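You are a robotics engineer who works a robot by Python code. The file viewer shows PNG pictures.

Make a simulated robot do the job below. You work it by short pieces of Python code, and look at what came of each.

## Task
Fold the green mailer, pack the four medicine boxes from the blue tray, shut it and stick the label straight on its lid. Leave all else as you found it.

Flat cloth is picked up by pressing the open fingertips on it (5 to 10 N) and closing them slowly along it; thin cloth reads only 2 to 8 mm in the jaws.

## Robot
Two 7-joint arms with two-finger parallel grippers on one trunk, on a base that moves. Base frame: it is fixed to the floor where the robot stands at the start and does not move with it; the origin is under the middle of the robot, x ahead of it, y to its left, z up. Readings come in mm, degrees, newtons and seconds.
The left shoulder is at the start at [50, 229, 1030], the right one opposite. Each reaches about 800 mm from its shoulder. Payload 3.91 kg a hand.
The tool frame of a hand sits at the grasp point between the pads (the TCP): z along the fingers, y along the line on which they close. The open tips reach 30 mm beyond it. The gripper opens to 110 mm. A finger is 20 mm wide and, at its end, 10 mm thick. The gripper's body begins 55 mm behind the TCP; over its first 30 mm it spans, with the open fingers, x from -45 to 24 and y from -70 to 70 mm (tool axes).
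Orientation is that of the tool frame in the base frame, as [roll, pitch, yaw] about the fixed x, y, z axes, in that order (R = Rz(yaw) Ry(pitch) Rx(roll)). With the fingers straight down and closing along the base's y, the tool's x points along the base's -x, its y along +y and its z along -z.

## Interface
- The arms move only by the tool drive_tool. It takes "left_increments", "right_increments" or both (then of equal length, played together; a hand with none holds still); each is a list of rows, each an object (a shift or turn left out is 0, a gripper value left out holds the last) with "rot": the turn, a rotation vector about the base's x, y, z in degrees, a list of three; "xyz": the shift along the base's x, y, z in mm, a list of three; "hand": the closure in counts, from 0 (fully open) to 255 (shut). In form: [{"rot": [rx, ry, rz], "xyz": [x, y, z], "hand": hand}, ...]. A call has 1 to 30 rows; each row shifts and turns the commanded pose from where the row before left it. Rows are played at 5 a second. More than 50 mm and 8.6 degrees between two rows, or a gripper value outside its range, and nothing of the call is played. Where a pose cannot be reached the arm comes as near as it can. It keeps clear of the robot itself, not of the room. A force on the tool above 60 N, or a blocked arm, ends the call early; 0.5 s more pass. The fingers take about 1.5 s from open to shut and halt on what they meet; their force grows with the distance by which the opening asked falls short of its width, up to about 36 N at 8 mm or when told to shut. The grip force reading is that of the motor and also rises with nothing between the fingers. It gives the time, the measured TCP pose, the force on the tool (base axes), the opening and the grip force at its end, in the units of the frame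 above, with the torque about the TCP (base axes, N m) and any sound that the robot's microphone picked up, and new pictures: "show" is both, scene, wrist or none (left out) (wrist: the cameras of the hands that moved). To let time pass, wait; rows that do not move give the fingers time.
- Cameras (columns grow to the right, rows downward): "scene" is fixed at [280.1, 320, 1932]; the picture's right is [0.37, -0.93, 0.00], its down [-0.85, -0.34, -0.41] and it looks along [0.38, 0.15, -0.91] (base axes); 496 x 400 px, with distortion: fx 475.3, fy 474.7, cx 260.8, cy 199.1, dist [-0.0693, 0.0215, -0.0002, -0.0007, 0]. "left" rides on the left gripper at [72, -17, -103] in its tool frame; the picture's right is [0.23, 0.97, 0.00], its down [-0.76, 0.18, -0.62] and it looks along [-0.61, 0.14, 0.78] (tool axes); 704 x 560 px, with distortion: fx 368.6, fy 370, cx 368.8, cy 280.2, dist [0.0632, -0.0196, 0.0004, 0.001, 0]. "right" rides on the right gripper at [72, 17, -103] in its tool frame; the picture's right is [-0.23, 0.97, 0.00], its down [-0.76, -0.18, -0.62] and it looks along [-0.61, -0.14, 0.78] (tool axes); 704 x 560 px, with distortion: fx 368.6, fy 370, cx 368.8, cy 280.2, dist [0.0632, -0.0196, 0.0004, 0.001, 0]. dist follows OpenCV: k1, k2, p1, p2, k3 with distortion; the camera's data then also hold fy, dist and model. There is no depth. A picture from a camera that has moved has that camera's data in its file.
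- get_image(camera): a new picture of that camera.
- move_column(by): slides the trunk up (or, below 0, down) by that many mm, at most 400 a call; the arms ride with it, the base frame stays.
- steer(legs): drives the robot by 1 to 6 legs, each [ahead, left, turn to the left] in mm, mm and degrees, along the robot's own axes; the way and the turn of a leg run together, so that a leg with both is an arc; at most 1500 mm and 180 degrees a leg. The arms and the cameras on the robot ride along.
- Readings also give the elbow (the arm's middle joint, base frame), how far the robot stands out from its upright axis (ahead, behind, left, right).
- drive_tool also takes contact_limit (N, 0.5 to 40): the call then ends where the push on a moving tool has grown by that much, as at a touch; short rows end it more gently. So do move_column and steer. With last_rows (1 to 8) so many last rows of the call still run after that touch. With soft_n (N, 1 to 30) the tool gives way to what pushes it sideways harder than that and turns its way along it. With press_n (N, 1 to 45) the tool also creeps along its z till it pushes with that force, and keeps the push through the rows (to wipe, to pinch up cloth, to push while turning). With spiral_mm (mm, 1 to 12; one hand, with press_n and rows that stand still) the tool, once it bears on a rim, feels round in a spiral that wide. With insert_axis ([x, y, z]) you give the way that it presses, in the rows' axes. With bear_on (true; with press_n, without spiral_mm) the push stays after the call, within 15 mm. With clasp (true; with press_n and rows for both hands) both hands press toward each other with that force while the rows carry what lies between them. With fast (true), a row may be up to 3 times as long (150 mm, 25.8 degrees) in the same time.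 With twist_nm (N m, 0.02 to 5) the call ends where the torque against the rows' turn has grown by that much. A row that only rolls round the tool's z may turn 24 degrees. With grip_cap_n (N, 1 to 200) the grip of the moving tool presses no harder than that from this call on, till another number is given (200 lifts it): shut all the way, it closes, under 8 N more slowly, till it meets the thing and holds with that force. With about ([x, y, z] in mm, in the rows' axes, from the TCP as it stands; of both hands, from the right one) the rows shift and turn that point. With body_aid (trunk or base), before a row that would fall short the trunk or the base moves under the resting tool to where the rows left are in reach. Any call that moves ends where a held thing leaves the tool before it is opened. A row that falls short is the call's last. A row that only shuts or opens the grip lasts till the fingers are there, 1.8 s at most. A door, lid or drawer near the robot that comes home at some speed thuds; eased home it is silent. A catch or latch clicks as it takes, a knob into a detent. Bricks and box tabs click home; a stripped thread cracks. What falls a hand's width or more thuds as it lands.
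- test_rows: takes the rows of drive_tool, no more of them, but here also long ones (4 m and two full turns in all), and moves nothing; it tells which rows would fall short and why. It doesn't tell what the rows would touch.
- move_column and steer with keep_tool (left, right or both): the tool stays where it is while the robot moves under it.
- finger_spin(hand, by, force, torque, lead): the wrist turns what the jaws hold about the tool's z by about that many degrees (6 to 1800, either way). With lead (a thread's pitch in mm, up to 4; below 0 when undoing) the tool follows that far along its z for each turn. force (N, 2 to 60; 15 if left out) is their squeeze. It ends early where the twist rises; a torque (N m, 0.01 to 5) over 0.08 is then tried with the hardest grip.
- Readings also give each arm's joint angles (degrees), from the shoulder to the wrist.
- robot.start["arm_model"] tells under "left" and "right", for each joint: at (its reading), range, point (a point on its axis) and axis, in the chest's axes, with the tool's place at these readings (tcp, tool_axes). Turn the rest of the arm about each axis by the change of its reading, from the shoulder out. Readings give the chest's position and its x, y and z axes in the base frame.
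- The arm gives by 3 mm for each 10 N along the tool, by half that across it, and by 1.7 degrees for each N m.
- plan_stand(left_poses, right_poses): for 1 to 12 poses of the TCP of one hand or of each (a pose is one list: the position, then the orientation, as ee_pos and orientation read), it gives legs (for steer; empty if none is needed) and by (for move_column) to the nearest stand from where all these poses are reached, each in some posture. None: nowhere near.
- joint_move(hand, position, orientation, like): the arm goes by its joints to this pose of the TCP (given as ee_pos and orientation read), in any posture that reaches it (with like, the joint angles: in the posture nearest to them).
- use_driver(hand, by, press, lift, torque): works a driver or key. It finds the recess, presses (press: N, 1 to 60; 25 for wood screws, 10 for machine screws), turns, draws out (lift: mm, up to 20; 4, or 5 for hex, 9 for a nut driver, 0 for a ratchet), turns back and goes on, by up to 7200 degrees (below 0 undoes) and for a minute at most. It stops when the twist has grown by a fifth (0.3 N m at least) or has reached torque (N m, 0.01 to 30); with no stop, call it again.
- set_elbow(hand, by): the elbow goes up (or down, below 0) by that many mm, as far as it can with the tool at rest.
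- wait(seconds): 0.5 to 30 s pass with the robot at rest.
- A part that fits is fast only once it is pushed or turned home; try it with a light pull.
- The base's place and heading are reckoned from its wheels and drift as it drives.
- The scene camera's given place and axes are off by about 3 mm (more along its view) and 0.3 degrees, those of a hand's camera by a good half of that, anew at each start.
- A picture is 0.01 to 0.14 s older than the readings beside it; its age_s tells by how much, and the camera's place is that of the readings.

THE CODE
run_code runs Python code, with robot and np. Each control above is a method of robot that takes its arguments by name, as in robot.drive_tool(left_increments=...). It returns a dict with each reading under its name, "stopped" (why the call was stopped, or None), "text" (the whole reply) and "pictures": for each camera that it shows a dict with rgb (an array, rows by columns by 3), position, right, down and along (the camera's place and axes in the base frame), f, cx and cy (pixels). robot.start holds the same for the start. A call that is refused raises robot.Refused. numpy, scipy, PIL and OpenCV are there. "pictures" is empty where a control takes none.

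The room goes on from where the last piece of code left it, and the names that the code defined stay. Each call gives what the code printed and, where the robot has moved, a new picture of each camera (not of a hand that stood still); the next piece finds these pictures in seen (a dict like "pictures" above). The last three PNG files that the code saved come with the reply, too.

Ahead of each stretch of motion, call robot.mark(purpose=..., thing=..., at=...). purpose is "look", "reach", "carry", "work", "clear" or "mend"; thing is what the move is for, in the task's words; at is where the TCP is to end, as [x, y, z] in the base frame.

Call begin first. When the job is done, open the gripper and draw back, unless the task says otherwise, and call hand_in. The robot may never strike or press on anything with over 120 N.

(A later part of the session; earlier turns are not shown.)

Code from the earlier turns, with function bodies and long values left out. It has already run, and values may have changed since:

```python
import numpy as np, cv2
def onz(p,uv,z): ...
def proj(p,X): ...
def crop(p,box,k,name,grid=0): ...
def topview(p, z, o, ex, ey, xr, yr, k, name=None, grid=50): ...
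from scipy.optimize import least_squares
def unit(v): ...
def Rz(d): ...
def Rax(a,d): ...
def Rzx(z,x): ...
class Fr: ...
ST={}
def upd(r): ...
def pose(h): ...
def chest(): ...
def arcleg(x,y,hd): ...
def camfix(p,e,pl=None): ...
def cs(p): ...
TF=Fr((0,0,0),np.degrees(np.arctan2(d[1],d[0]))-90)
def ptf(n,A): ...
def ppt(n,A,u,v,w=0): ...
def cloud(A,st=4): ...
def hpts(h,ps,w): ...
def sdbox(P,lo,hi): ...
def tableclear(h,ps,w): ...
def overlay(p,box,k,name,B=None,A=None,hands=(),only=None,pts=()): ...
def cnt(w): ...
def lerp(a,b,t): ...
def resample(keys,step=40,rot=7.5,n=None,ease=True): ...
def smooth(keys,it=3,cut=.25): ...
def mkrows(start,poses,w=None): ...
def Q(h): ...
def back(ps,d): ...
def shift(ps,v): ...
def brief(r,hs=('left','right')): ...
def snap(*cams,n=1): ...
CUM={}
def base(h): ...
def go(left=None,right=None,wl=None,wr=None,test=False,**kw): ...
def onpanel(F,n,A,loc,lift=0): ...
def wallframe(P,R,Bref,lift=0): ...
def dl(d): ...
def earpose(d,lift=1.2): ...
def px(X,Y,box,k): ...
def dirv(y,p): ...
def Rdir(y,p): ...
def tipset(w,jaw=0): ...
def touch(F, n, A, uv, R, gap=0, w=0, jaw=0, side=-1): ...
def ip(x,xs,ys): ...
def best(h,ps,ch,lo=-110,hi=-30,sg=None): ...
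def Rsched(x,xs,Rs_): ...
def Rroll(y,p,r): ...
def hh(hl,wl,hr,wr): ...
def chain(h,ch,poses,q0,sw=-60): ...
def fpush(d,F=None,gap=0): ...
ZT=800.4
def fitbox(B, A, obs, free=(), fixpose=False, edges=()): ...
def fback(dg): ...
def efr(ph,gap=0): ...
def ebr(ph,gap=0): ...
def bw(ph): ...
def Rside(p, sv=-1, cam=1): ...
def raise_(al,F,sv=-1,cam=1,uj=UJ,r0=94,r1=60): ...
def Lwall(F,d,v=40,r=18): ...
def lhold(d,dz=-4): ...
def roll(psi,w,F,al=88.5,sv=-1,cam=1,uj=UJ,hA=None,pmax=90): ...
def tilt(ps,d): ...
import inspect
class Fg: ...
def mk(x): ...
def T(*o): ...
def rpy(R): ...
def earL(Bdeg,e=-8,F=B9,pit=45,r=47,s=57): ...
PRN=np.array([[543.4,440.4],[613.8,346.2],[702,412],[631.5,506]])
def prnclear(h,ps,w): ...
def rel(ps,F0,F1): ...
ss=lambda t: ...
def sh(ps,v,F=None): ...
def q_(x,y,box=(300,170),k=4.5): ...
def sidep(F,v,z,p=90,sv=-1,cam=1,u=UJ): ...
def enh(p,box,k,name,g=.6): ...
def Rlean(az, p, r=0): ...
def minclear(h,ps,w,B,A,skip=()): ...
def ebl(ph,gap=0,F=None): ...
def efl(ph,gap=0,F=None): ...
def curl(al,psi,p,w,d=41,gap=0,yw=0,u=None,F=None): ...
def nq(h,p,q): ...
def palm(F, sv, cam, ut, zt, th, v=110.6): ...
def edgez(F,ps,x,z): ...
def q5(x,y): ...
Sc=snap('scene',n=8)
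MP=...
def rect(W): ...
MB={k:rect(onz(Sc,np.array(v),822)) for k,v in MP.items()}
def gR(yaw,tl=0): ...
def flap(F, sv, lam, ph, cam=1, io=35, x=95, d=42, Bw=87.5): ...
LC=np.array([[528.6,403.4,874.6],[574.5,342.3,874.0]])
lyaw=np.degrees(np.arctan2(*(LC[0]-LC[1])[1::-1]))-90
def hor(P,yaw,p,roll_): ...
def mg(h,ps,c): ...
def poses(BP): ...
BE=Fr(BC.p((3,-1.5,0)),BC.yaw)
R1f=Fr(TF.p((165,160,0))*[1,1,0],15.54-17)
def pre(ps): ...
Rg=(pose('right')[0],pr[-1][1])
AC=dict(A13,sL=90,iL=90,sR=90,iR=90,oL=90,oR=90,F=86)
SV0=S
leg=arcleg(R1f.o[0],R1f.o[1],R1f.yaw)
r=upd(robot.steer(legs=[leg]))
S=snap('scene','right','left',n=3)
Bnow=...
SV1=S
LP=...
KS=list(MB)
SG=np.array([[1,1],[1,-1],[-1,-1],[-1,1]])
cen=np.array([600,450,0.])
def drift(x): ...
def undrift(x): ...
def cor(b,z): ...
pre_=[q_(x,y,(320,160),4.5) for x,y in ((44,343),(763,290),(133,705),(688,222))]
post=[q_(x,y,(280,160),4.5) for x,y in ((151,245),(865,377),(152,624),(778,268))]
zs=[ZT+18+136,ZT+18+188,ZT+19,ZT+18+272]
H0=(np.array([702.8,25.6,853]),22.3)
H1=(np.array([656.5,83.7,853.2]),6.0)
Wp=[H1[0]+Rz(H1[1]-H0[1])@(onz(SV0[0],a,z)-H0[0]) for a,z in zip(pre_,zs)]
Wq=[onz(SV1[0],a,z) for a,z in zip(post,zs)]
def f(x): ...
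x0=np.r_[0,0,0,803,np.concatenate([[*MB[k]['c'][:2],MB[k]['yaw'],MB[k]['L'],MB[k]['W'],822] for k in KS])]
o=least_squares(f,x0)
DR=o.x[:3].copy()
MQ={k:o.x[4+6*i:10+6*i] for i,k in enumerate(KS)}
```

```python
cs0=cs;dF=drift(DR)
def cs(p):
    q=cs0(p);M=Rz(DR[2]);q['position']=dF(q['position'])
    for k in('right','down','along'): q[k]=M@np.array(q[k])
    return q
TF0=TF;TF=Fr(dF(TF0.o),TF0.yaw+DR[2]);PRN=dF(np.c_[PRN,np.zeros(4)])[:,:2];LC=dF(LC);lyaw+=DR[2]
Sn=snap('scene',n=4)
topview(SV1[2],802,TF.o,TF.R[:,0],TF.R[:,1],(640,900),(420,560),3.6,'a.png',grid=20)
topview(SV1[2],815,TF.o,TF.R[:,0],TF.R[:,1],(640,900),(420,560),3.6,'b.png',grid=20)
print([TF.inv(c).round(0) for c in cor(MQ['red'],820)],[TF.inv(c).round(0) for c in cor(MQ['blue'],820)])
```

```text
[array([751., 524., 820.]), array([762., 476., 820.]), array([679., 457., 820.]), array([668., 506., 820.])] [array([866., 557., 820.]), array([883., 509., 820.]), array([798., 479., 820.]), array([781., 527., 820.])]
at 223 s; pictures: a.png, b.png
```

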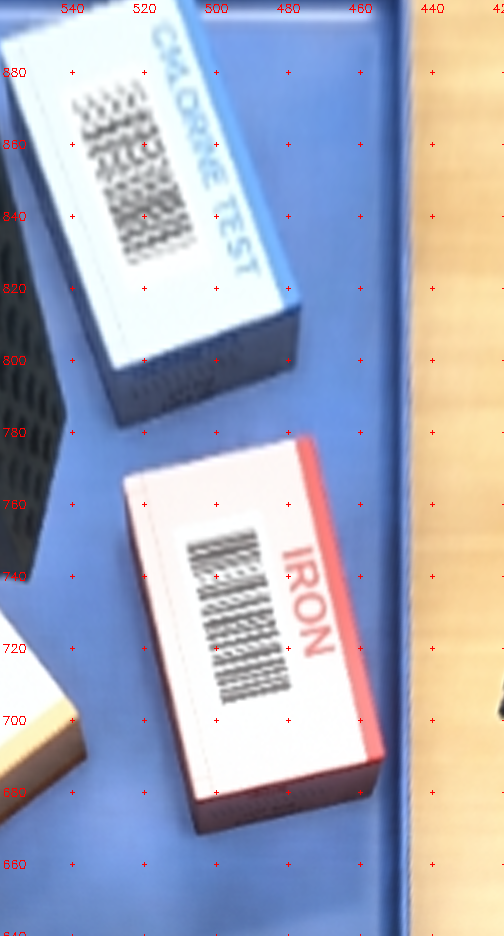

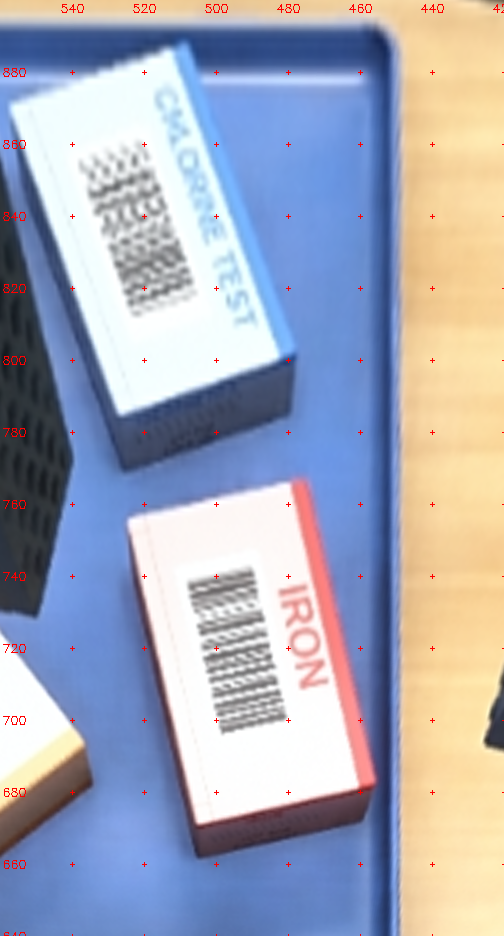

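```python
BP=Fr(Bnow.o*[1,1,0]+[0,0,ZT],Bnow.yaw);ch=chest();AP=dict(AC,B=89.5,F=86)
def straddle(F,lam,ph,s=40,lean=None,w=None,cam=1,v=0,Bw=89.5,gap=0):
    # front jaw on the tuck s from its crease, rear jaw on the lid; returns pose, opening
    A={'B':Bw,'lid':180-Bw-lam,'tuck':ph};lean=ph/2-lam if lean is None else lean
    R=Rax((0,1,0),-lean)@Rzx((0,0,-1.),(0,cam,0));jf=-int(np.sign(R[0,1]))
    Rl,_=ptf('lid',A);pl_=ppt('lid',A,250,v,-1.3)
    def ps(w): return touch(Fr((0,0,0),0),'tuck',A,(290.5+s,v),R,gap,w,jf)
    def g(w): p=ps(w);return ((tipset(w,-jf)@R.T+p[0]-pl_)@Rl[:,2]).max()
    if w is None: w=least_squares(lambda x:g(x[0]),[55.]).x[0]
    return F.pose(*ps(w)),w,g(w)
for h,sv in (('right',-1),('left',1)):
    for cam in (1,-1):
        q=np.array(Q('right')) if h=='right' else best('left',(BP.p((0,45,125)),gR(BP.yaw,10)),ch,sg=-1)[0];print(h,cam,q)
        for l,p_ in ((89.5,0),(87,50),(80,97),(60,97),(38,97)):
            ps=flap(BP,sv,l,p_,cam,Bw=89.5);q,m=nq(h,ps,q);A=dict(AP,lid=90.5-l,dL=p_,dR=p_)
            print('   ',l,p_,BP.inv(ps[0]).round(0),q.round(0),m,minclear(h,ps,3,BP,A,('dL','dR')),round(tableclear(h,ps,3)),round(prnclear(h,ps,3)))
        if h=='right':
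            for c2 in (1,-1):
                q2=q
                for l,p_ in ((38,76),(25,100),(15,98)):
                    ps,w,g=straddle(BP,l,p_,cam=c2);q2,m=nq(h,ps,q2);print('      straddle',c2,l,p_,BP.inv(ps[0]).round(0),round(w),q2.round(0),m)
```

```text
right 1 [  82.    31.1  -94.4   95.1 -119.7   69.8   62.9]
    89.5 0 [  74. -164.  193.] [ 90.  23. -79.  42. -64.  89. -77.]  (34, 'f-/lid') 163 316
    87 50 [  23. -143.  191.] [ 89.  45. -83.  97. -95.  59.   5.]  (34, 'f-/lid') 161 290
    80 97 [ -4. -98. 181.] [  86.   33.  -84.  112. -136.   84.   79.]  (32, 'f-/lid') 153 225
    60 97 [-36. -98. 148.] [ 109.   27. -128.  125. -160.   76.  124.]  (32, 'f-/lid') 125 207
    38 97 [-56. -98. 101.] [  82.   30. -124.  121.  158.   95.  124.]  (13, 'F+/oR') 64 199
      straddle 1 38 76 [-39.  -0. 171.] 60 [ 130.   -6. -142.   79.  151.  -60.  129.] 
      straddle 1 25 100 [-57.   0. 136.] 51 [ 82.  18. -81. 105.  59. -92. 166.] 
      straddle 1 15 98 [-66.  -0. 113.] 52 [ 69.  18. -76. 112.  40. -97. 166.] 
      straddle -1 38 76 [-39.  -0. 171.] 60 [ 119.    5. -122.   79.  -54.   70.  142.] 
      straddle -1 25 100 [-57.   0. 136.] 51 [  82.   18.  -81.  105. -121.   92.  166.] 
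      straddle -1 15 98 [-66.  -0. 113.] 52 [  69.   18.  -76.  112. -140.   97.  166.] 
right -1 [  82.    31.1  -94.4   95.1 -119.7   69.8   62.9]
    89.5 0 [  74. -164.  193.] [ 94.  24. -90.  42. -54.  86. 101.]  (34, 'f-/lid') 163 316
    87 50 [  23. -143.  191.] [  50.   17.  -19.   97. -133.  101.  167.]  (34, 'f-/lid') 161 290
    80 97 [ -4. -98. 181.] [  53.   19.  -45.  112. -160.  102. -129.]  (32, 'f+/lid') 153 225
    60 97 [-36. -98. 148.] [ 109.   27. -128.  125. -160.   76.  -56.]  (32, 'f+/lid') 116 207
    38 97 [-56. -98. 101.] [  82.   30. -124.  121.  158.   95.  -56.]  (13, 'F-/oR') 52 199
      straddle 1 38 76 [-39.  -0. 171.] 60 [ 119.    5. -122.   79.  -54.   70.  -38.] 
      straddle 1 25 100 [-57.   0. 136.] 51 [ 120.    9. -123.  105.  -93.   54.   -2.] 
      straddle 1 15 98 [-66.  -0. 113.] 52 [ 118.    9. -125.  112. -113.   56.   16.] 
      straddle -1 38 76 [-39.  -0. 171.] 60 [ 130.   -6. -142.   79.  151.  -60.  -51.] 
      straddle -1 25 100 [-57.   0. 136.] 51 [ 137.   -7. -143.  105.  108.  -30.   -6.] 
      straddle -1 15 98 [-66.  -0. 113.] 52 [ 133.   -5. -140.  112.   73.  -36.   26.] 
left 1 [ 104.   17. -109.   86.   95.  -74.   74.]
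    89.5 0 [ 74. 164. 193.] [ 102.   41. -104.   72.  130.  -67.  120.]  (34, 'f-/lid') 163 96
    87 50 [ 23. 143. 191.] [ 107.   50. -105.  110.   78.  -52. -147.]  (34, 'f-/lid') 161 93
    80 97 [ -4.  98. 181.] [ 105.   29. -105.  114.   54.  -85.  -76.]  (32, 'f+/lid') 153 92
    60 97 [-36.  98. 148.] [  91.   27. -108.  125.   21. -101.  -63.]  (32, 'f+/lid') 125 64
    38 97 [-56.  98. 101.] [  66.   26. -108.  120.  -25. -111.  -70.]  (13, 'F-/oL') 57 39
left -1 [ 104.   17. -109.   86.   95.  -74.   74.]
    89.5 0 [ 74. 164. 193.] [ 102.   41. -104.   72.  130.  -67.  -60.]  (34, 'f-/lid') 163 96
    87 50 [ 23. 143. 191.] [101.  51. -97. 110.  76. -56.  32.]  (34, 'f-/lid') 161 93
    80 97 [ -4.  98. 181.] [ 100.   30. -100.  114.   51.  -89.  102.]  (32, 'f-/lid') 153 92
    60 97 [-36.  98. 148.] [  87.   28. -104.  125.   18. -103.  113.]  (32, 'f-/lid') 107 64
    38 97 [-56.  98. 101.] [  66.   26. -108.  120.  -25. -111.  110.]  (13, 'F+/oL') 32 39
at 223 s; pictures: none, as the robot has not moved
```

```python
def flapseq(sv,cam,F=None,lam=38,io=35):
    F=F or BP;return [flap(F,sv,l,p_,cam,io=io,Bw=89.5) for l,p_ in ((89.5,0),(88,25),(86,50),(82,75),(76,97),(57,97),(lam,97))]
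def tst(**k):
    a={h+'_increments':mkrows(pose(h),ps) for h,ps in k.items()};return robot.test_rows(**a)['text']
Rup=shift(pose('right'),BP.R@[-20,0,85])
for cam in (1,-1):
    fs=flapseq(-1,cam)
    for c2 in (1,-1):
        st=[straddle(BP,l,p_,cam=c2)[0] for l,p_ in ((38,76),(25,100),(15,98))]
        w0=back(fs[-1],45);up=(BP.p((-150,-70,240)),lerp(w0,st[0],.5)[1])
        print('R',cam,c2,tst(right=[Rup,back(fs[0],45)]+fs+[w0,up,shift(st[0],(0,0,60))]+st))
for cam in (1,-1):
    fs=flapseq(1,cam);put=(BP.p((0,45,125)),gR(BP.yaw,10))
    print('L',cam,tst(left=[(BP.p((0,300,170)),put[1]),put,back(fs[0],45)]+fs+[back(fs[-1],45)]))
```

```text
R 1 1 right hand would fall short: row 9, 10, 11 (row 9: joint 3, 5 at its end (1 is at the shoulder); short by 34.0 mm and 15.0 degrees; another posture of the arm reaches the last pose; with body_aid the robot looks for a place from which the rows are in reach)
R 1 -1 right hand would fall short: row 9, 10 (row 9: joint 3, 5 at its end (1 is at the shoulder); short by 34.0 mm and 15.0 degrees; another posture of the arm reaches the last pose; with body_aid the robot looks for a place from which the rows are in reach)
R -1 1 right hand would fall short: row 6, 7, 8, 9, 10, 11, 12, 13, 14, 15 (row 6: joint 5, 7 at its end (1 is at the shoulder); short by 7.0 mm and 6.0 degrees; another posture of the arm reaches the last pose; with body_aid the robot looks for a place from which the rows are in reach)
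R -1 -1 right hand would fall short: row 6, 7, 8, 9, 10, 11, 12 (row 6: joint 5, 7 at its end (1 is at the shoulder); short by 7.0 mm and 6.0 degrees; another posture of the arm reaches the last pose; with body_aid the robot looks for a place from which the rows are in reach)
L 1 left hand would fall short: row 8, 9, 10, 11 (row 8: joint 7 at its end (1 is at the shoulder); short by 22.0 mm and 19.0 degrees; another posture of the arm reaches the last pose; with body_aid the robot looks for a place from which the rows are in reach)
L -1 every row is in reach
at 223 s; pictures: scene
```

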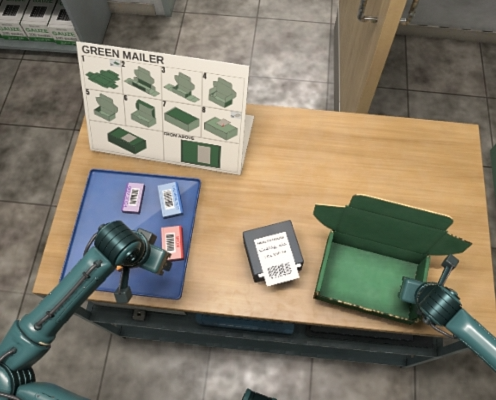

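```python
for io in (0,10,20):
    fs=flapseq(-1,1,io=io)
    print(io,[minclear('right',p,3,BP,dict(AP,lid=90.5-l,dL=p_,dR=p_),('dR',)) for p,(l,p_) in zip(fs,((89.5,0),(88,25),(86,50),(82,75),(76,97),(57,97),(38,97)))])
    for c2 in (1,-1):
        st=[straddle(BP,l,p_,cam=c2)[0] for l,p_ in ((38,76),(25,100),(15,98))]
        w0=back(fs[-1],45);up=(BP.p((-150,-120,240)),lerp(w0,st[0],.5)[1])
        print('R',io,c2,tst(right=[Rup,back(fs[0],45)]+fs+[w0,up,shift(st[0],(0,0,60))]+st)[:150])
for ro in (90,-90):
    for ps in (hor(LC.mean(0),lyaw,5,ro),hor(LC.mean(0),lyaw,20,ro),hor(BP.p((-70,-15,92)),BP.yaw,15,ro)):
        print(ro,(ps[1][:,0]).round(1),[best('right',ps,ch,lo=-130,hi=0,sg=s_) for s_ in (1,-1)])
```

```text
0 [(10, 'cam/tuck'), (16, 'cam/tuck'), (21, 'body/tuck'), (19, 'body/tuck'), (11, 'body/tuck'), (11, 'body/tuck'), (11, 'body/tuck')]
R 0 1 every row is in reach
R 0 -1 every row is in reach
10 [(23, 'cam/tuck'), (26, 'cam/tuck'), (27, 'cam/tuck'), (27, 'cam/tuck'), (26, 'body/tuck'), (26, 'body/tuck'), (15, 'f+/sR')]
R 10 1 every row is in reach
R 10 -1 every row is in reach
20 [(33, 'f-/lid'), (33, 'f-/lid'), (33, 'f-/lid'), (33, 'f-/lid'), (31, 'f-/lid'), (31, 'f-/lid'), (15, 'f+/iR')]
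R 20 1 right hand would fall short: row 9, 10, 11 (row 9: joint 3, 5 at its end (1 is at the shoulder); short by 10.0 mm and 4.0 degrees; another posture of 
R 20 -1 right hand would fall short: row 9, 10 (row 9: joint 3, 5 at its end (1 is at the shoulder); short by 10.0 mm and 4.0 degrees; another posture of the 
90 [ 0.8 -0.6  0. ] [(array([  77.,    3., -118.,   96.,  145.,   49., -149.]), 19), (array([ 48.,  10., -87.,  96., -32., -32.,  -8.]), 33)]
90 [ 0.8 -0.6  0. ] [None, (array([ 60.,   8., -91.,  99.,  -0., -41., -23.]), 31)]
90 [ 1.  -0.1  0. ] [(array([ 68.,  44., -92.,  98., -23.,  27.,  -3.]), 46), (array([  24.,   20.,  -25.,   98.,   91.,  -66., -148.]), 24)]
-90 [-0.8  0.6  0. ] [(array([  70.,    6., -111.,   96.,  144.,   45.,   22.]), 20), (array([ 34.,   7., -71.,  96., -20., -25., 143.]), 29)]
-90 [-0.8  0.6  0. ] [None, (array([ 45.,   7., -76.,  99.,   4., -42., 134.]), 30)]
-90 [-1.   0.1  0. ] [(array([  88.,   40., -119.,   98.,   20.,   27.,  143.]), 28), (array([ 40.,  38., -53.,  98., 114., -44.,  25.]), 46)]
at 223 s; pictures: scene
```

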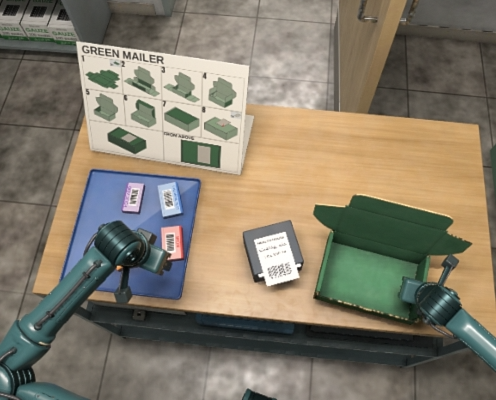

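```python
TL=10
def grasp(k,cross=0,zc=805.3):
    b=MQ[k];R=gR(b[2]+cross,TL);return np.array([b[0],b[1],zc+1.74])-30*R[:,2],R
G=grasp('orange');L0=pose('left')
pl=resample(smooth([L0,(G[0]+[-4,0,75],lerp(L0,G,.97)[1]),G],2),step=32,rot=6)
R0=pose('right');Rd=shift(R0,(0,0,-19));RP=back(flap(BP,-1,89.5,0,1,io=10,Bw=89.5),52)
keys=[Rd,sh(Rd,(-18,0,98),BP),(BP.p((-15,-160,235)),lerp(Rd,RP,.55)[1]),RP]
up=resample(smooth(keys,2),step=42,rot=8)
pr=[shift(R0,(0,0,-8)),shift(R0,(0,0,-16)),Rd,Rd,Rd]+up;wr=[0]*3+[28]*(len(pr)-3)
print(len(pl),len(pr),[minclear('right',p,28,BP,AP) for p in up])
n=len(pr);pl=resample(smooth([L0,(G[0]+[-4,0,75],lerp(L0,G,.97)[1]),G],2),step=32,rot=6,n=11)
if go(left=pl,wl=76,right=pr,wr=wr,test=True):
    robot.mark(purpose='reach',thing='orange medicine box (the right hand sets the mailer down)',at=[float(x) for x in G[0]])
    r=go(left=pl,wl=76,right=pr,wr=wr)
    S=snap('scene','right','left',n=3)
    overlay(S[0],(280,160,496,370),4.5,'a.png',BP,AP)
    overlay(S[1],(0,0,704,560),1.3,'b.png',BP,AP)
```

```text
9 20 [(10, 'F-/sR'), (10, 'f-/sR'), (23, 'f-/iR'), (39, 'cam/tuck'), (45, 'cam/tuck'), (53, 'cam/tuck'), (57, 'f+/dR'), (54, 'f+/dR'), (48, 'f+/dR'), (42, 'f+/dR'), (34, 'f+/dR'), (26, 'f+/dR'), (23, 'f+/dR'), (24, 'f+/dR'), (27, 'f+/dR')]
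20 rows; every row is in reach
t 227.7 stopped: None
  left [495.0, 763.1, 836.3] [-180.0, 10.0, 143.8] F [-0.3, -0.3, 0.2] meanF None T [-0.01, -0.01, 0.01] w 75.9 g 0.1 q [88.7, 92.4, -104.4, 86.0, 98.5, -66.9, -43.8]
  right [726.1, 41.5, 1049.9] [179.5, -10.2, 95.8] F [0.4, -0.6, 0.7] meanF None T [0.0, 0.01, -0.02] w 27.9 g 0.1 q [99.9, 14.7, -81.8, 40.7, -82.2, 100.2, -68.6]
   left off target [ 3.3  1.  -0.3] 0.2 deg
   right off target [-1.5  0.3 -0. ] 0.3 deg
at 228 s; pictures: scene, right, left, a.png, b.png
```

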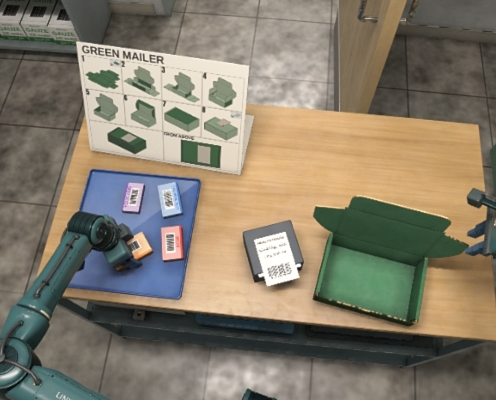

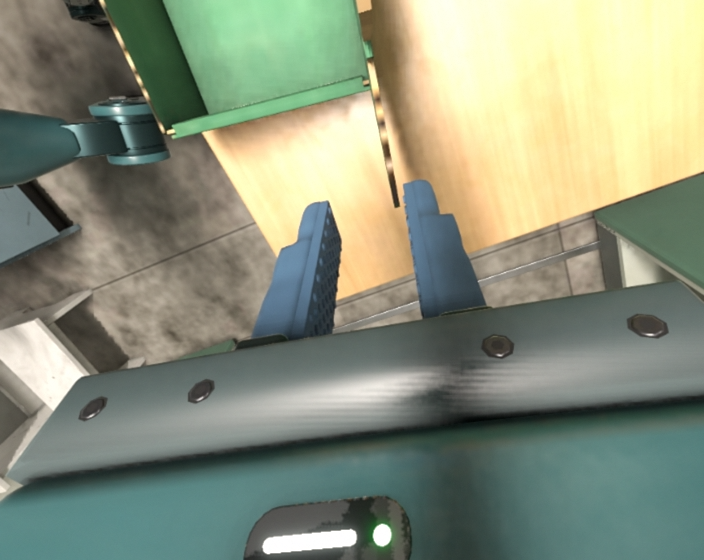

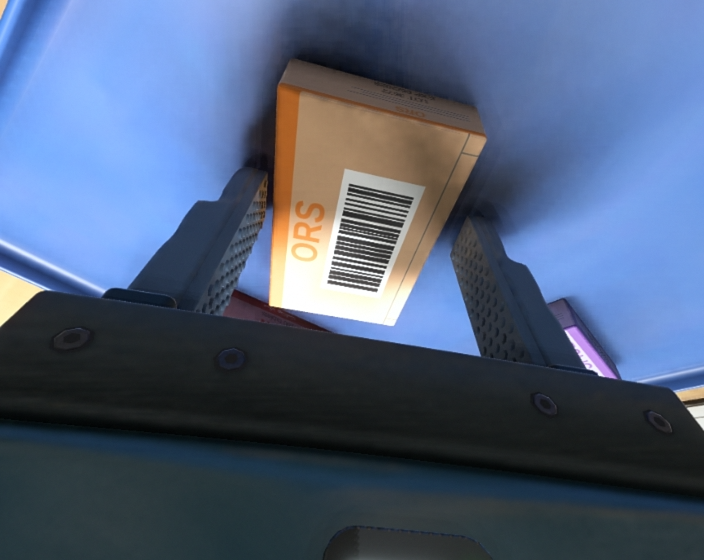

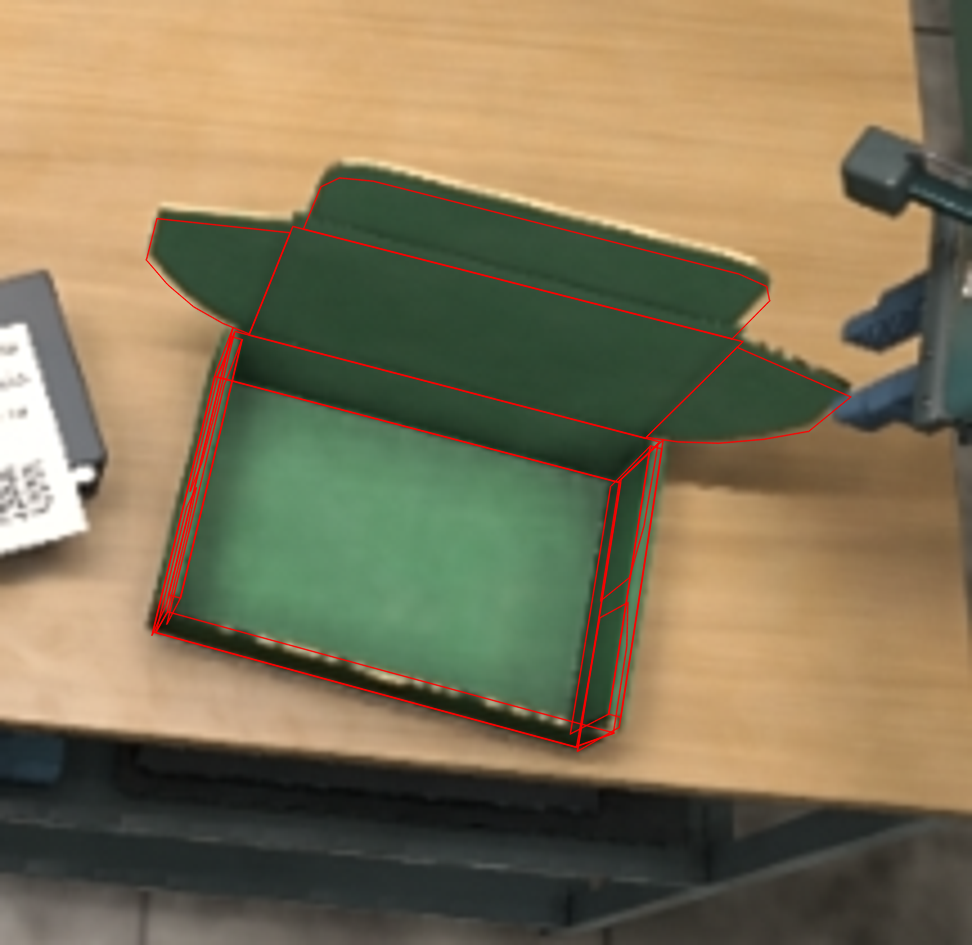

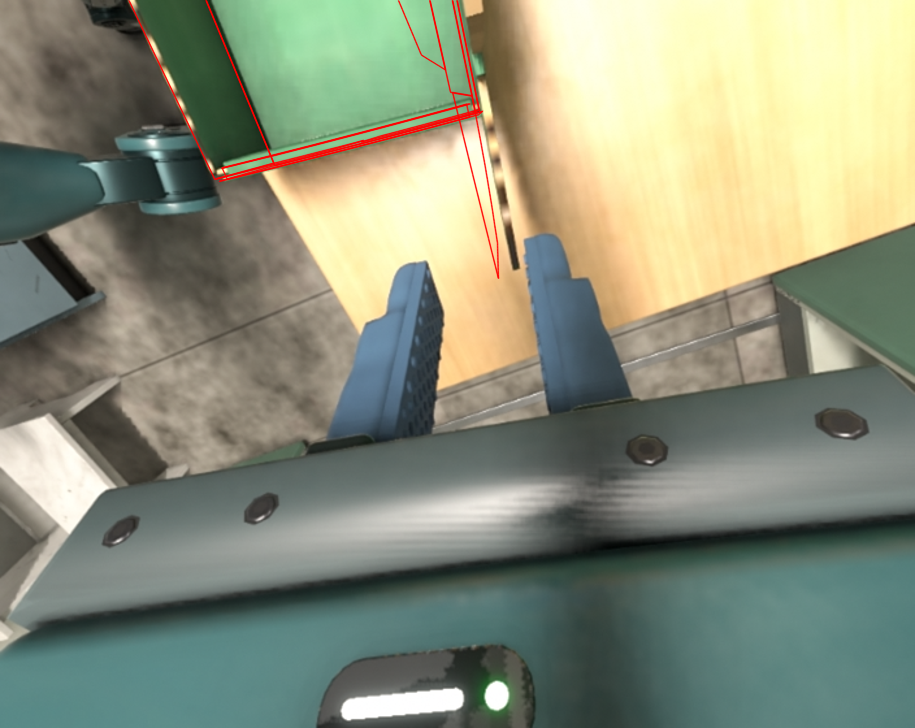

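```python
AP=dict(AP,B=88)
def putp(u,v,dz,F=None):
    F=F or BP;R=gR(F.yaw,TL);return F.p((u,v,0))*[1,1,0]+[0,0,805.3+1.74+dz]-30*R[:,2],R
def route(A,B,za,zb,step=48):
    # rise, cross, sink; turns on the way
    k=[A,(A[0]*[1,1,0]+[0,0,za],lerp(A,B,.03)[1]),(B[0]*[1,1,0]+[0,0,zb],lerp(A,B,.99)[1]),B]
    d=unit((B[0]-A[0])*[1,1,0])
    k=[k[0],k[1],(k[1][0]+d*110+[0,0,max(0,zb-za)*.6],lerp(A,B,.2)[1]),(k[2][0]-d*90+[0,0,max(0,za-zb)*.6],lerp(A,B,.88)[1]),k[2],k[3]]
    return resample(smooth(k,3),step=step,rot=7.5)
def heldclear(ps,k,cross,F,A):
    b=MQ[k];g=grasp(k,cross);C=np.r_[cor(b,802),cor(b,b[5])];C=np.array([C[i]+(C[j]-C[i])*t for i in range(8) for j in range(8) for t in (0,.25,.5)])
    W=(C-g[0])@g[1]@ps[1].T+ps[0];Pc=np.concatenate([c for n,c in cloud(A).items() if n!='base'])@F.R.T+F.o
    from scipy.spatial import cKDTree
    Fp=Fr((*PRN.mean(0),ZT),37)
    return round(cKDTree(Pc).query(W)[0].min()),round(sdbox(np.array([Fp.inv(x) for x in W]),(-80,-60,0),(57,60,76)).min())
G=grasp('orange');PT=putp(-3,-44,0)
rt=route(G,PT,915,958);print(len(rt),[heldclear(p,'orange',0,BP,AP) for p in rt]);print([minclear('left',p,60,BP,AP)[0] for p in rt],[hh(p,60,pose('right'),28) for p in rt[-5:]])
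pl=[G,G]+rt[:-1]+[shift(PT,(0,0,8)),PT]
if go(left=pl,wl=0,test=True):
    robot.mark(purpose='carry',thing='orange medicine box: into the mailer',at=[float(x) for x in PT[0]])
    r=go(left=[G],wl=0,grip_cap_n=10)
    if 52<r['left_opening']<62:
        r=go(left=pl[2:],wl=0)
        S=snap('scene','right','left',n=2)
```

```text
18 [(396, 223), (378, 213), (337, 175), (292, 133), (248, 93), (205, 55), (163, 35), (125, 37), (92, 39), (64, 41), (44, 42), (46, 45), (44, 69), (40, 109), (35, 149), (28, 161), (25, 162), (23, 162)]
[99, 99, 99, 99, 99, 99, 99, 99, 99, 69, 48, 55, 51, 62, 57, 25, 19, 4] [101, 72, 64, 65, 73]
21 rows; every row is in reach
t 228.9 stopped: None
  left [492.7, 762.0, 836.7] [-179.9, 10.2, 143.5] F [-0.3, -0.1, -1.3] meanF None T [-0.02, -0.02, -0.04] w 58.6 g 0.1 q [88.6, 92.6, -104.3, 86.5, 98.4, -66.9, -43.9]
   left off target [ 1.  -0.1  0.1] 0.2 deg
t 233.3 stopped: None
  left [633.7, 148.7, 835.5] [-180.0, 10.0, -173.9] F [-0.2, -0.2, -1.0] meanF None T [0.01, -0.03, 0.02] w 58.0 g 7.9 q [87.1, 2.1, -102.5, 69.7, 81.5, -74.7, 77.6]
   left off target [-0.8 -0.6 -1.1] 0.1 deg
at 233 s; pictures: scene, left
```

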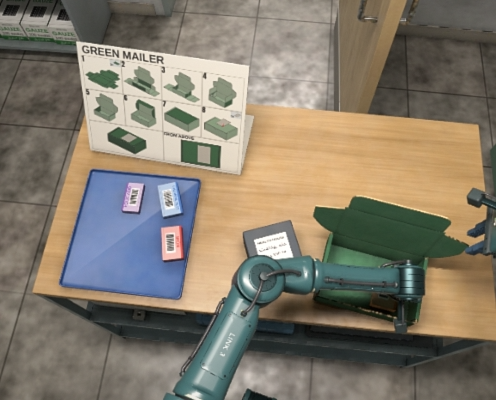

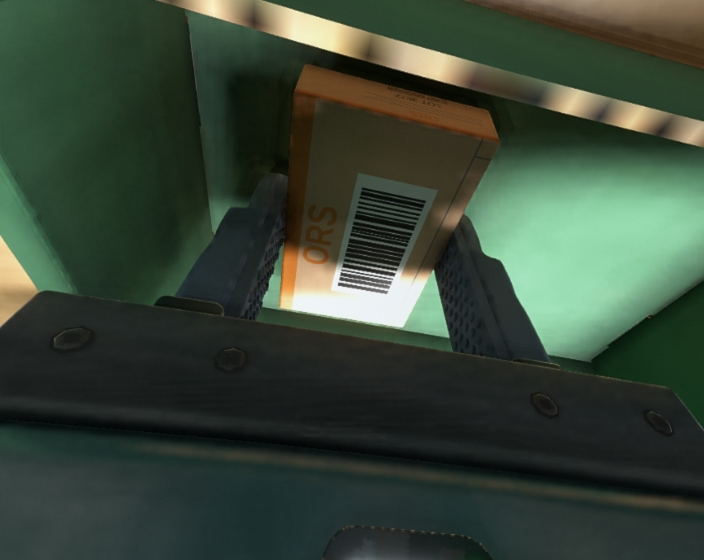

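```python
print([TF.inv(onz(Sn,q,ZT)).round(0) for q in ((91,150),(240.5,174))],[TF.inv(onz(Sn,(76.5,42),z)).round(0) for z in (1050,1100,1150)])
G=grasp('blue');print(max(TF.inv(x)[0] for x in hpts('left',G,68)),max(TF.inv(x)[0] for x in hpts('left',grasp('purple'),62)))
P0=shift(PT,(0,0,-.7))
rt=route(PT,G,945,915);pl=[P0]+rt[:-1]+[shift(G,(0,0,7)),G]
print(len(pl),[minclear('left',p,70,BP,AP)[0] for p in rt[:8]],min(prnclear('left',p,70) for p in rt))
if go(left=pl,wl=68,test=True):
    robot.mark(purpose='reach',thing='blue medicine box',at=[float(x) for x in G[0]])
    r=go(left=pl,wl=[68]*len(pl))
    S=snap('scene','right','left',n=2)
```

```text
[array([961., 766., 800.]), array([929., 347., 800.])] [array([1121.,  761., 1050.]), array([1077.,  731., 1100.]), array([1034.,  700., 1150.])]
869.0041372548235 857.9641992999361
19 [14, 21, 50, 43, 36, 28, 22, 28] 29.64161444519027
19 rows; every row is in reach
t 237.6 stopped: None
  left [654.4, 726.4, 837.6] [-179.9, 10.2, -144.7] F [0.6, -0.4, -0.2] meanF None T [0.0, 0.0, -0.02] w 67.7 g 0.0 q [86.6, 62.2, -101.9, 61.7, 89.5, -68.0, 37.6]
   left off target [0.5 0.5 1. ] 0.2 deg
at 238 s; pictures: scene, left
```

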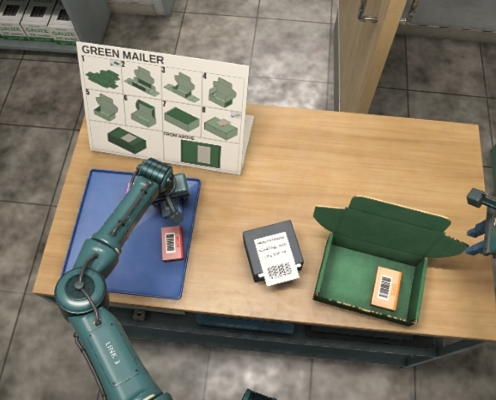

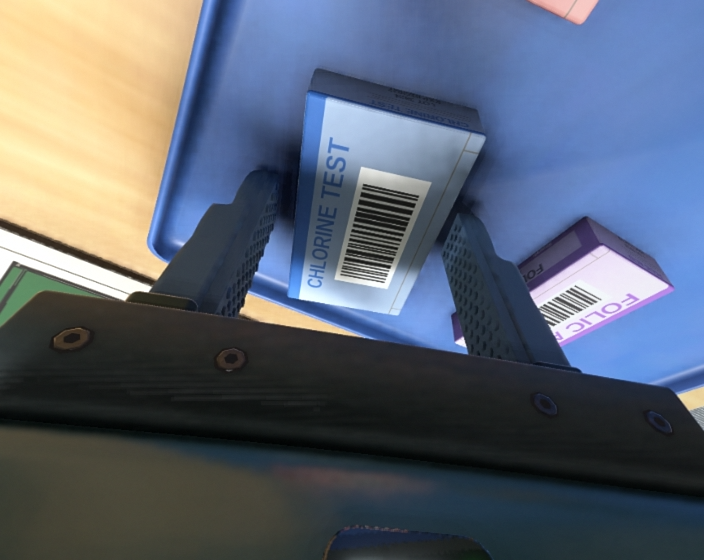

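```python
PT=putp(-3,47,0)
rt=route(G,PT,925,962);hc=[heldclear(p,'blue',0,BP,AP) for p in rt];print(len(rt),min(h[0] for h in hc),min(h[1] for h in hc),[minclear('left',p,52,BP,AP) for p in rt[-8:]])
pl=[G,G]+rt[:-1]+[shift(PT,(0,0,7)),PT]
if min(min(h) for h in hc)>14 and go(left=pl,wl=0,test=True):
    robot.mark(purpose='carry',thing='blue medicine box: into the mailer',at=[float(x) for x in PT[0]])
    r=go(left=pl,wl=0,grip_cap_n=10)
    S=snap('scene','right','left',n=2)
```

```text
15 16 40 [(50, 'body/dL'), (41, 'f-/dL'), (41, 'bump/dL'), (44, 'bump/tuck'), (47, 'f+/iL'), (24, 'f+/sL'), (20, 'F+/iL'), (4, 'f-/base')]
18 rows; every row is in reach
t 242.9 stopped: None
  left [624.2, 241.0, 837.6] [179.9, 9.8, -174.0] F [-0.2, -0.2, 0.0] meanF None T [-0.04, 0.04, 0.02] w 51.2 g 9.6 q [87.5, 18.9, -102.6, 86.1, 78.7, -74.3, 77.4]
   left off target [-0.8  1.2  1. ] 0.2 deg
at 243 s; pictures: scene, left
```

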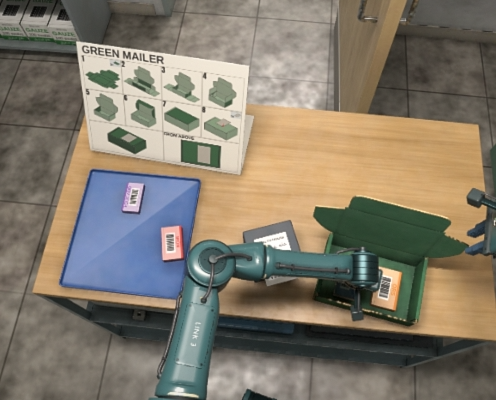

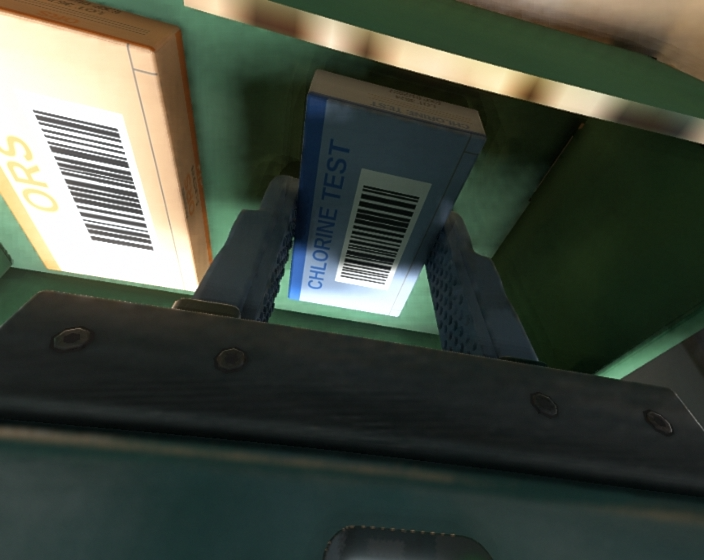

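```python
G=grasp('red',-90)
rt=route(PT,G,950,915);pl=[shift(PT,(0,0,-.7))]+rt[:-1]+[shift(G,(0,0,7)),G]
wl=[62]*4+[101]*(len(pl)-4)
print(len(pl),[minclear('left',p,w,BP,AP)[0] for p,w in zip(pl[:9],wl)],min(prnclear('left',p,101) for p in rt))
if go(left=pl,wl=wl,test=True):
    robot.mark(purpose='reach',thing='red medicine box',at=[float(x) for x in G[0]])
    r=go(left=pl,wl=wl)
    S=snap('scene','right','left',n=2)
```

```text
17 [3, 15, 18, 36, 57, 43, 51, 78, 99] 34.19403058388445
17 rows; every row is in reach
t 246.6 stopped: None
  left [551.8, 675.1, 836.8] [179.9, 10.1, 118.7] F [0.9, 0.1, -0.3] meanF None T [0.0, 0.01, 0.02] w 101.2 g 0.1 q [84.3, 80.3, -99.5, 87.4, 98.3, -68.9, -55.6]
   left off target [ 0.8 -0.3  0.2] 0.2 deg
at 247 s; pictures: scene, left
```

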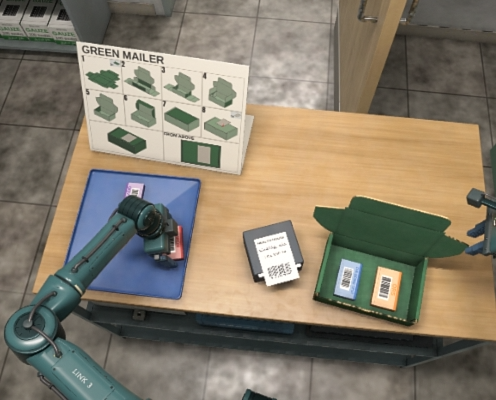

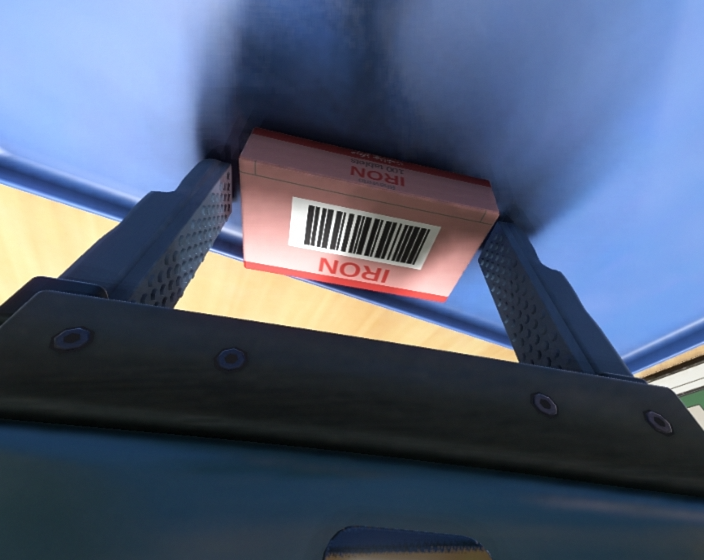

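```python
print([BP.inv(onz(S[0],q,821)).round(0) for q in ((386.5,288.3),(348,278.7))])
def putx(u,v,dz): R=gR(BP.yaw-90,TL);return BP.p((u,v,0))*[1,1,0]+[0,0,805.3+1.74+dz]-30*R[:,2],R
PT=putx(-2,-44,19)
rt=route(G,PT,925,964);hc=[heldclear(p,'red',-90,BP,AP) for p in rt];mc=[minclear('left',p,86,BP,AP) for p in rt[-9:]];print(len(rt),min(h[0] for h in hc),min(h[1] for h in hc),mc,[hh(p,86,pose('right'),28) for p in rt[-5:]])
pl=[G,G]+rt[:-1]+[shift(PT,(0,0,7)),PT]
if min(min(h) for h in hc)>14 and min(m[0] for m in mc)>9 and go(left=pl,wl=0,test=True):
    robot.mark(purpose='carry',thing='red medicine box: into the mailer',at=[float(x) for x in PT[0]])
    r=go(left=pl,wl=0,grip_cap_n=10)
    S=snap('scene','right','left',n=2)
```

```text
[array([ -5., -46.,  21.]), array([-7., 47., 21.])]
16 31 40 [(63, 'f+/dL'), (36, 'F+/dL'), (33, 'F+/dL'), (31, 'F+/lid'), (28, 'F+/lid'), (25, 'F+/lid'), (22, 'F+/lid'), (19, 'F-/F'), (18, 'F-/F')] [112, 69, 53, 67, 83]
19 rows; every row is in reach
t 250.9 stopped: None
  left [640.4, 156.7, 854.8] [-179.8, 9.7, 95.9] F [-0.3, -0.5, 0.0] meanF None T [0.03, -0.01, -0.01] w 37.9 g 0.0 q [86.1, 7.0, -97.5, 66.7, 93.7, -72.3, -23.7]
   left off target [ 0.3  1.5 -0.8] 0.4 deg
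at 253 s; pictures: scene, left
```

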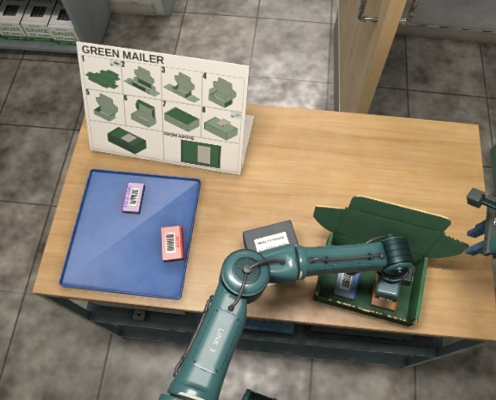

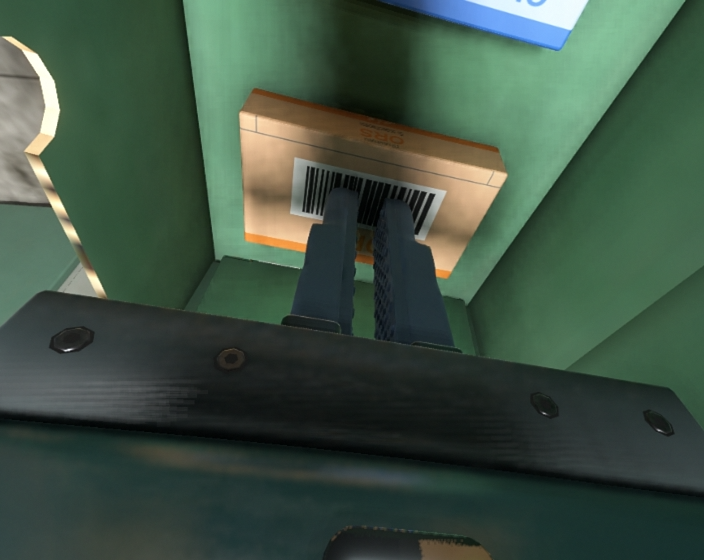

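```python
Sx=snap('scene',n=4)
overlay(Sx,(100,170,205,285),8,'a.png',pts=[(c[i],c[(i+1)%4]) for c in (cor(MQ['red'],820.3),cor(MQ['purple'],817.6)) for i in range(4)])
```

```text
at 253 s; pictures: a.png
```

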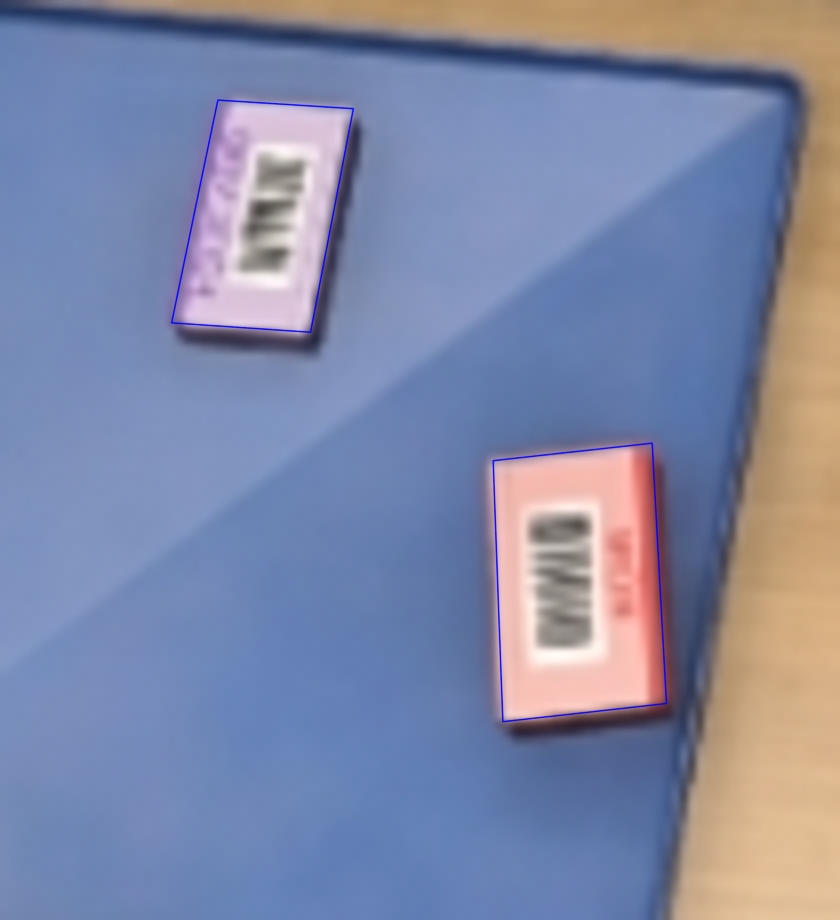

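```python
def grip(h,cap,lo,hi,fmin=4):
    r=upd(robot.drive_tool(**{h+'_increments':[{'hand':255}]},grip_cap_n=cap))
    for i in range(3):
        if r[h+'_gripper_force']>=fmin: break
        r=upd(robot.wait(seconds=.5))
    print('grip',r['time_s'],r[h+'_opening'],r[h+'_gripper_force']);return lo<r[h+'_opening']<hi and r[h+'_gripper_force']>=fmin
rt=route(PT,G,950,915);pl=rt[:-1]+[shift(G,(0,0,7)),G]
wl=[60]*3+[98]*(len(pl)-3)
robot.mark(purpose='mend',thing='red medicine box: grip it again',at=[float(x) for x in G[0]])
r=go(left=pl,wl=wl)
if not r['stopped'] and grip('left',10,80,90):
    PT=putx(-4,-45,19);rt=route(G,PT,925,964);pl=rt[:-1]+[shift(PT,(0,0,7)),PT]
    robot.mark(purpose='carry',thing='red medicine box: into the mailer',at=[float(x) for x in PT[0]])
    r=go(left=pl,wl=0)
S=snap('scene','right','left',n=2)
```

```text
t 256.6 stopped: None
  left [551.1, 676.7, 836.9] [-179.7, 10.1, 118.5] F [0.2, -0.1, 0.2] meanF None T [-0.01, 0.0, 0.02] w 97.7 g 0.1 q [81.6, 80.3, -96.3, 86.9, 98.1, -69.7, -56.0]
   left off target [0.1 1.3 0.3] 0.4 deg
grip 258.0 84.4 9.6
t 261.9 stopped: None
  left [637.8, 152.5, 856.1] [-179.7, 9.9, 96.1] F [-0.3, -0.3, 0.3] meanF None T [0.0, -0.02, 0.02] w 84.3 g 9.5 q [83.8, 7.1, -93.9, 67.1, 90.2, -74.2, -22.9]
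   left off target [-0.5 -1.5  0.5] 0.3 deg
at 262 s; pictures: scene, left
```

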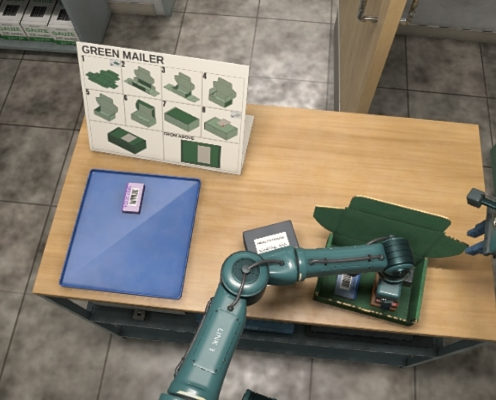

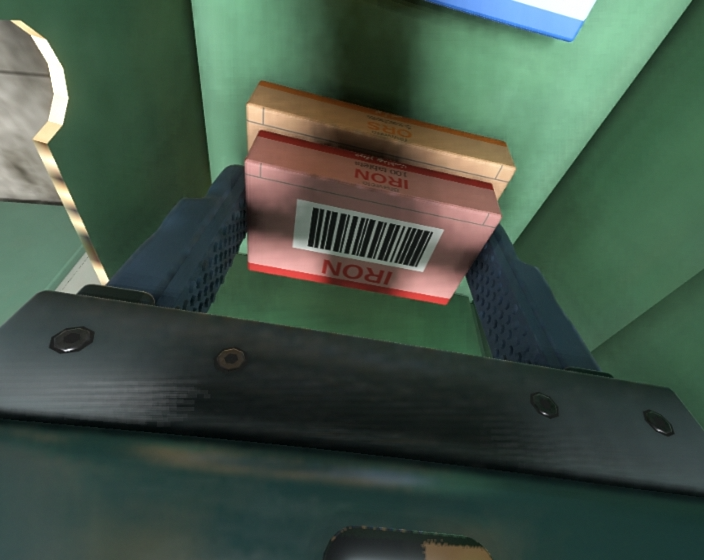

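```python
def release(h,w):
    r=upd(robot.drive_tool(**{h+'_increments':[{'hand':cnt(w)}]}));print('open',r['time_s'],r[h+'_opening'])
G=grasp('purple',0,zc=805)
rt=route(PT,G,955,920);pl=rt[:-1]+[shift(G,(0,0,7)),G];wl=[94]*3+[59]*(len(pl)-3)
mc=[minclear('left',p,w,BP,AP)[0] for p,w in zip(pl[:9],[94]*5+[70]*4)];print(len(pl),mc,min(prnclear('left',p,70) for p in rt))
if min(mc)>8 and go(left=pl,wl=wl,test=True):
    robot.mark(purpose='reach',thing='purple medicine box',at=[float(x) for x in G[0]])
    release('left',94)
    r=go(left=pl,wl=wl)
    SPU=snap('left',n=2)
    if not r['stopped'] and grip('left',10,40,50):
        PT=putp(-5,47,17.3);rt=route(G,PT,925,964);pl=rt[:-1]+[shift(PT,(0,0,7)),PT]
        hc=[heldclear(p,'purple',0,BP,AP) for p in rt];print(min(h[0] for h in hc),min(h[1] for h in hc))
        robot.mark(purpose='carry',thing='purple medicine box: into the mailer',at=[float(x) for x in PT[0]])
        r=go(left=pl,wl=0)
S=snap('scene','right','left',n=2)
```

```text
20 [13, 20, 17, 14, 11, 20, 32, 55, 80] 39.68941885771485
20 rows; every row is in reach
open 262.4 93.8
t 267.0 stopped: None
  left [622.8, 818.7, 838.1] [179.7, 9.8, -162.5] F [-0.1, -0.7, -1.4] meanF None T [-0.01, 0.02, 0.03] w 60.6 g 0.1 q [79.6, 65.2, -92.8, 46.0, 95.3, -68.4, -0.9]
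   left off target [-0.1 -1.3  1.8] 0.4 deg
grip 268.6 44.5 6.3
30 45
t 272.5 stopped: None
  left [622.4, 237.9, 855.0] [-179.8, 10.2, -174.1] F [0.8, -0.4, 4.0] meanF None T [0.09, -0.01, 0.01] w 44.5 g 6.6 q [85.9, 19.9, -97.5, 87.8, 76.5, -78.4, 77.4]
   left off target [-0.6 -1.7  1.1] 0.3 deg
at 273 s; pictures: scene, left
```

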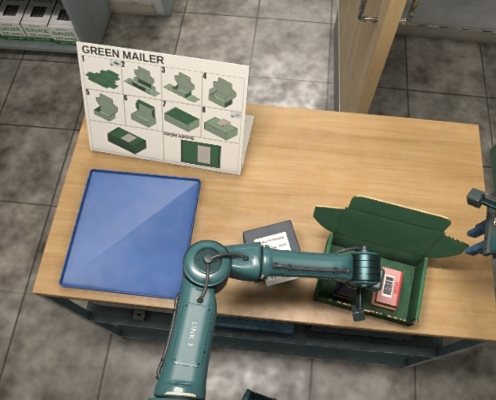

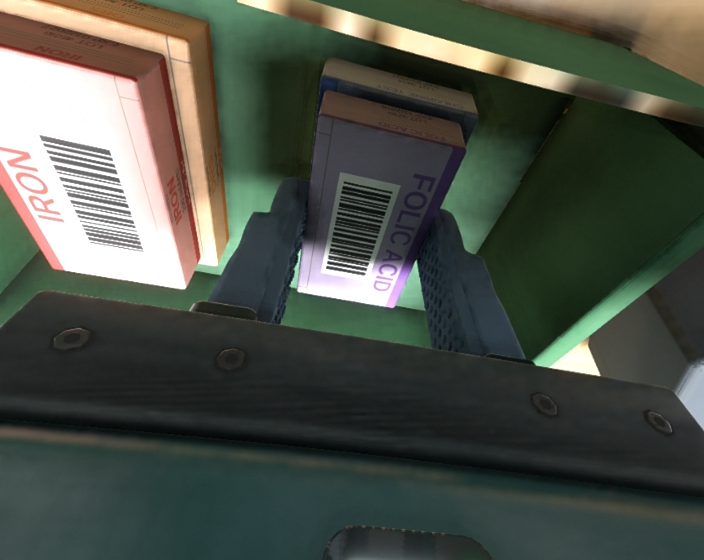

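```python
S=snap('scene','right','left',n=5)
crop(S[0],(305,185,480,330),5.6,'a.png',grid=10)
crop(S[1],(130,0,430,230),3.3,'b.png',grid=20)
```

```text
at 273 s; pictures: a.png, b.png
```

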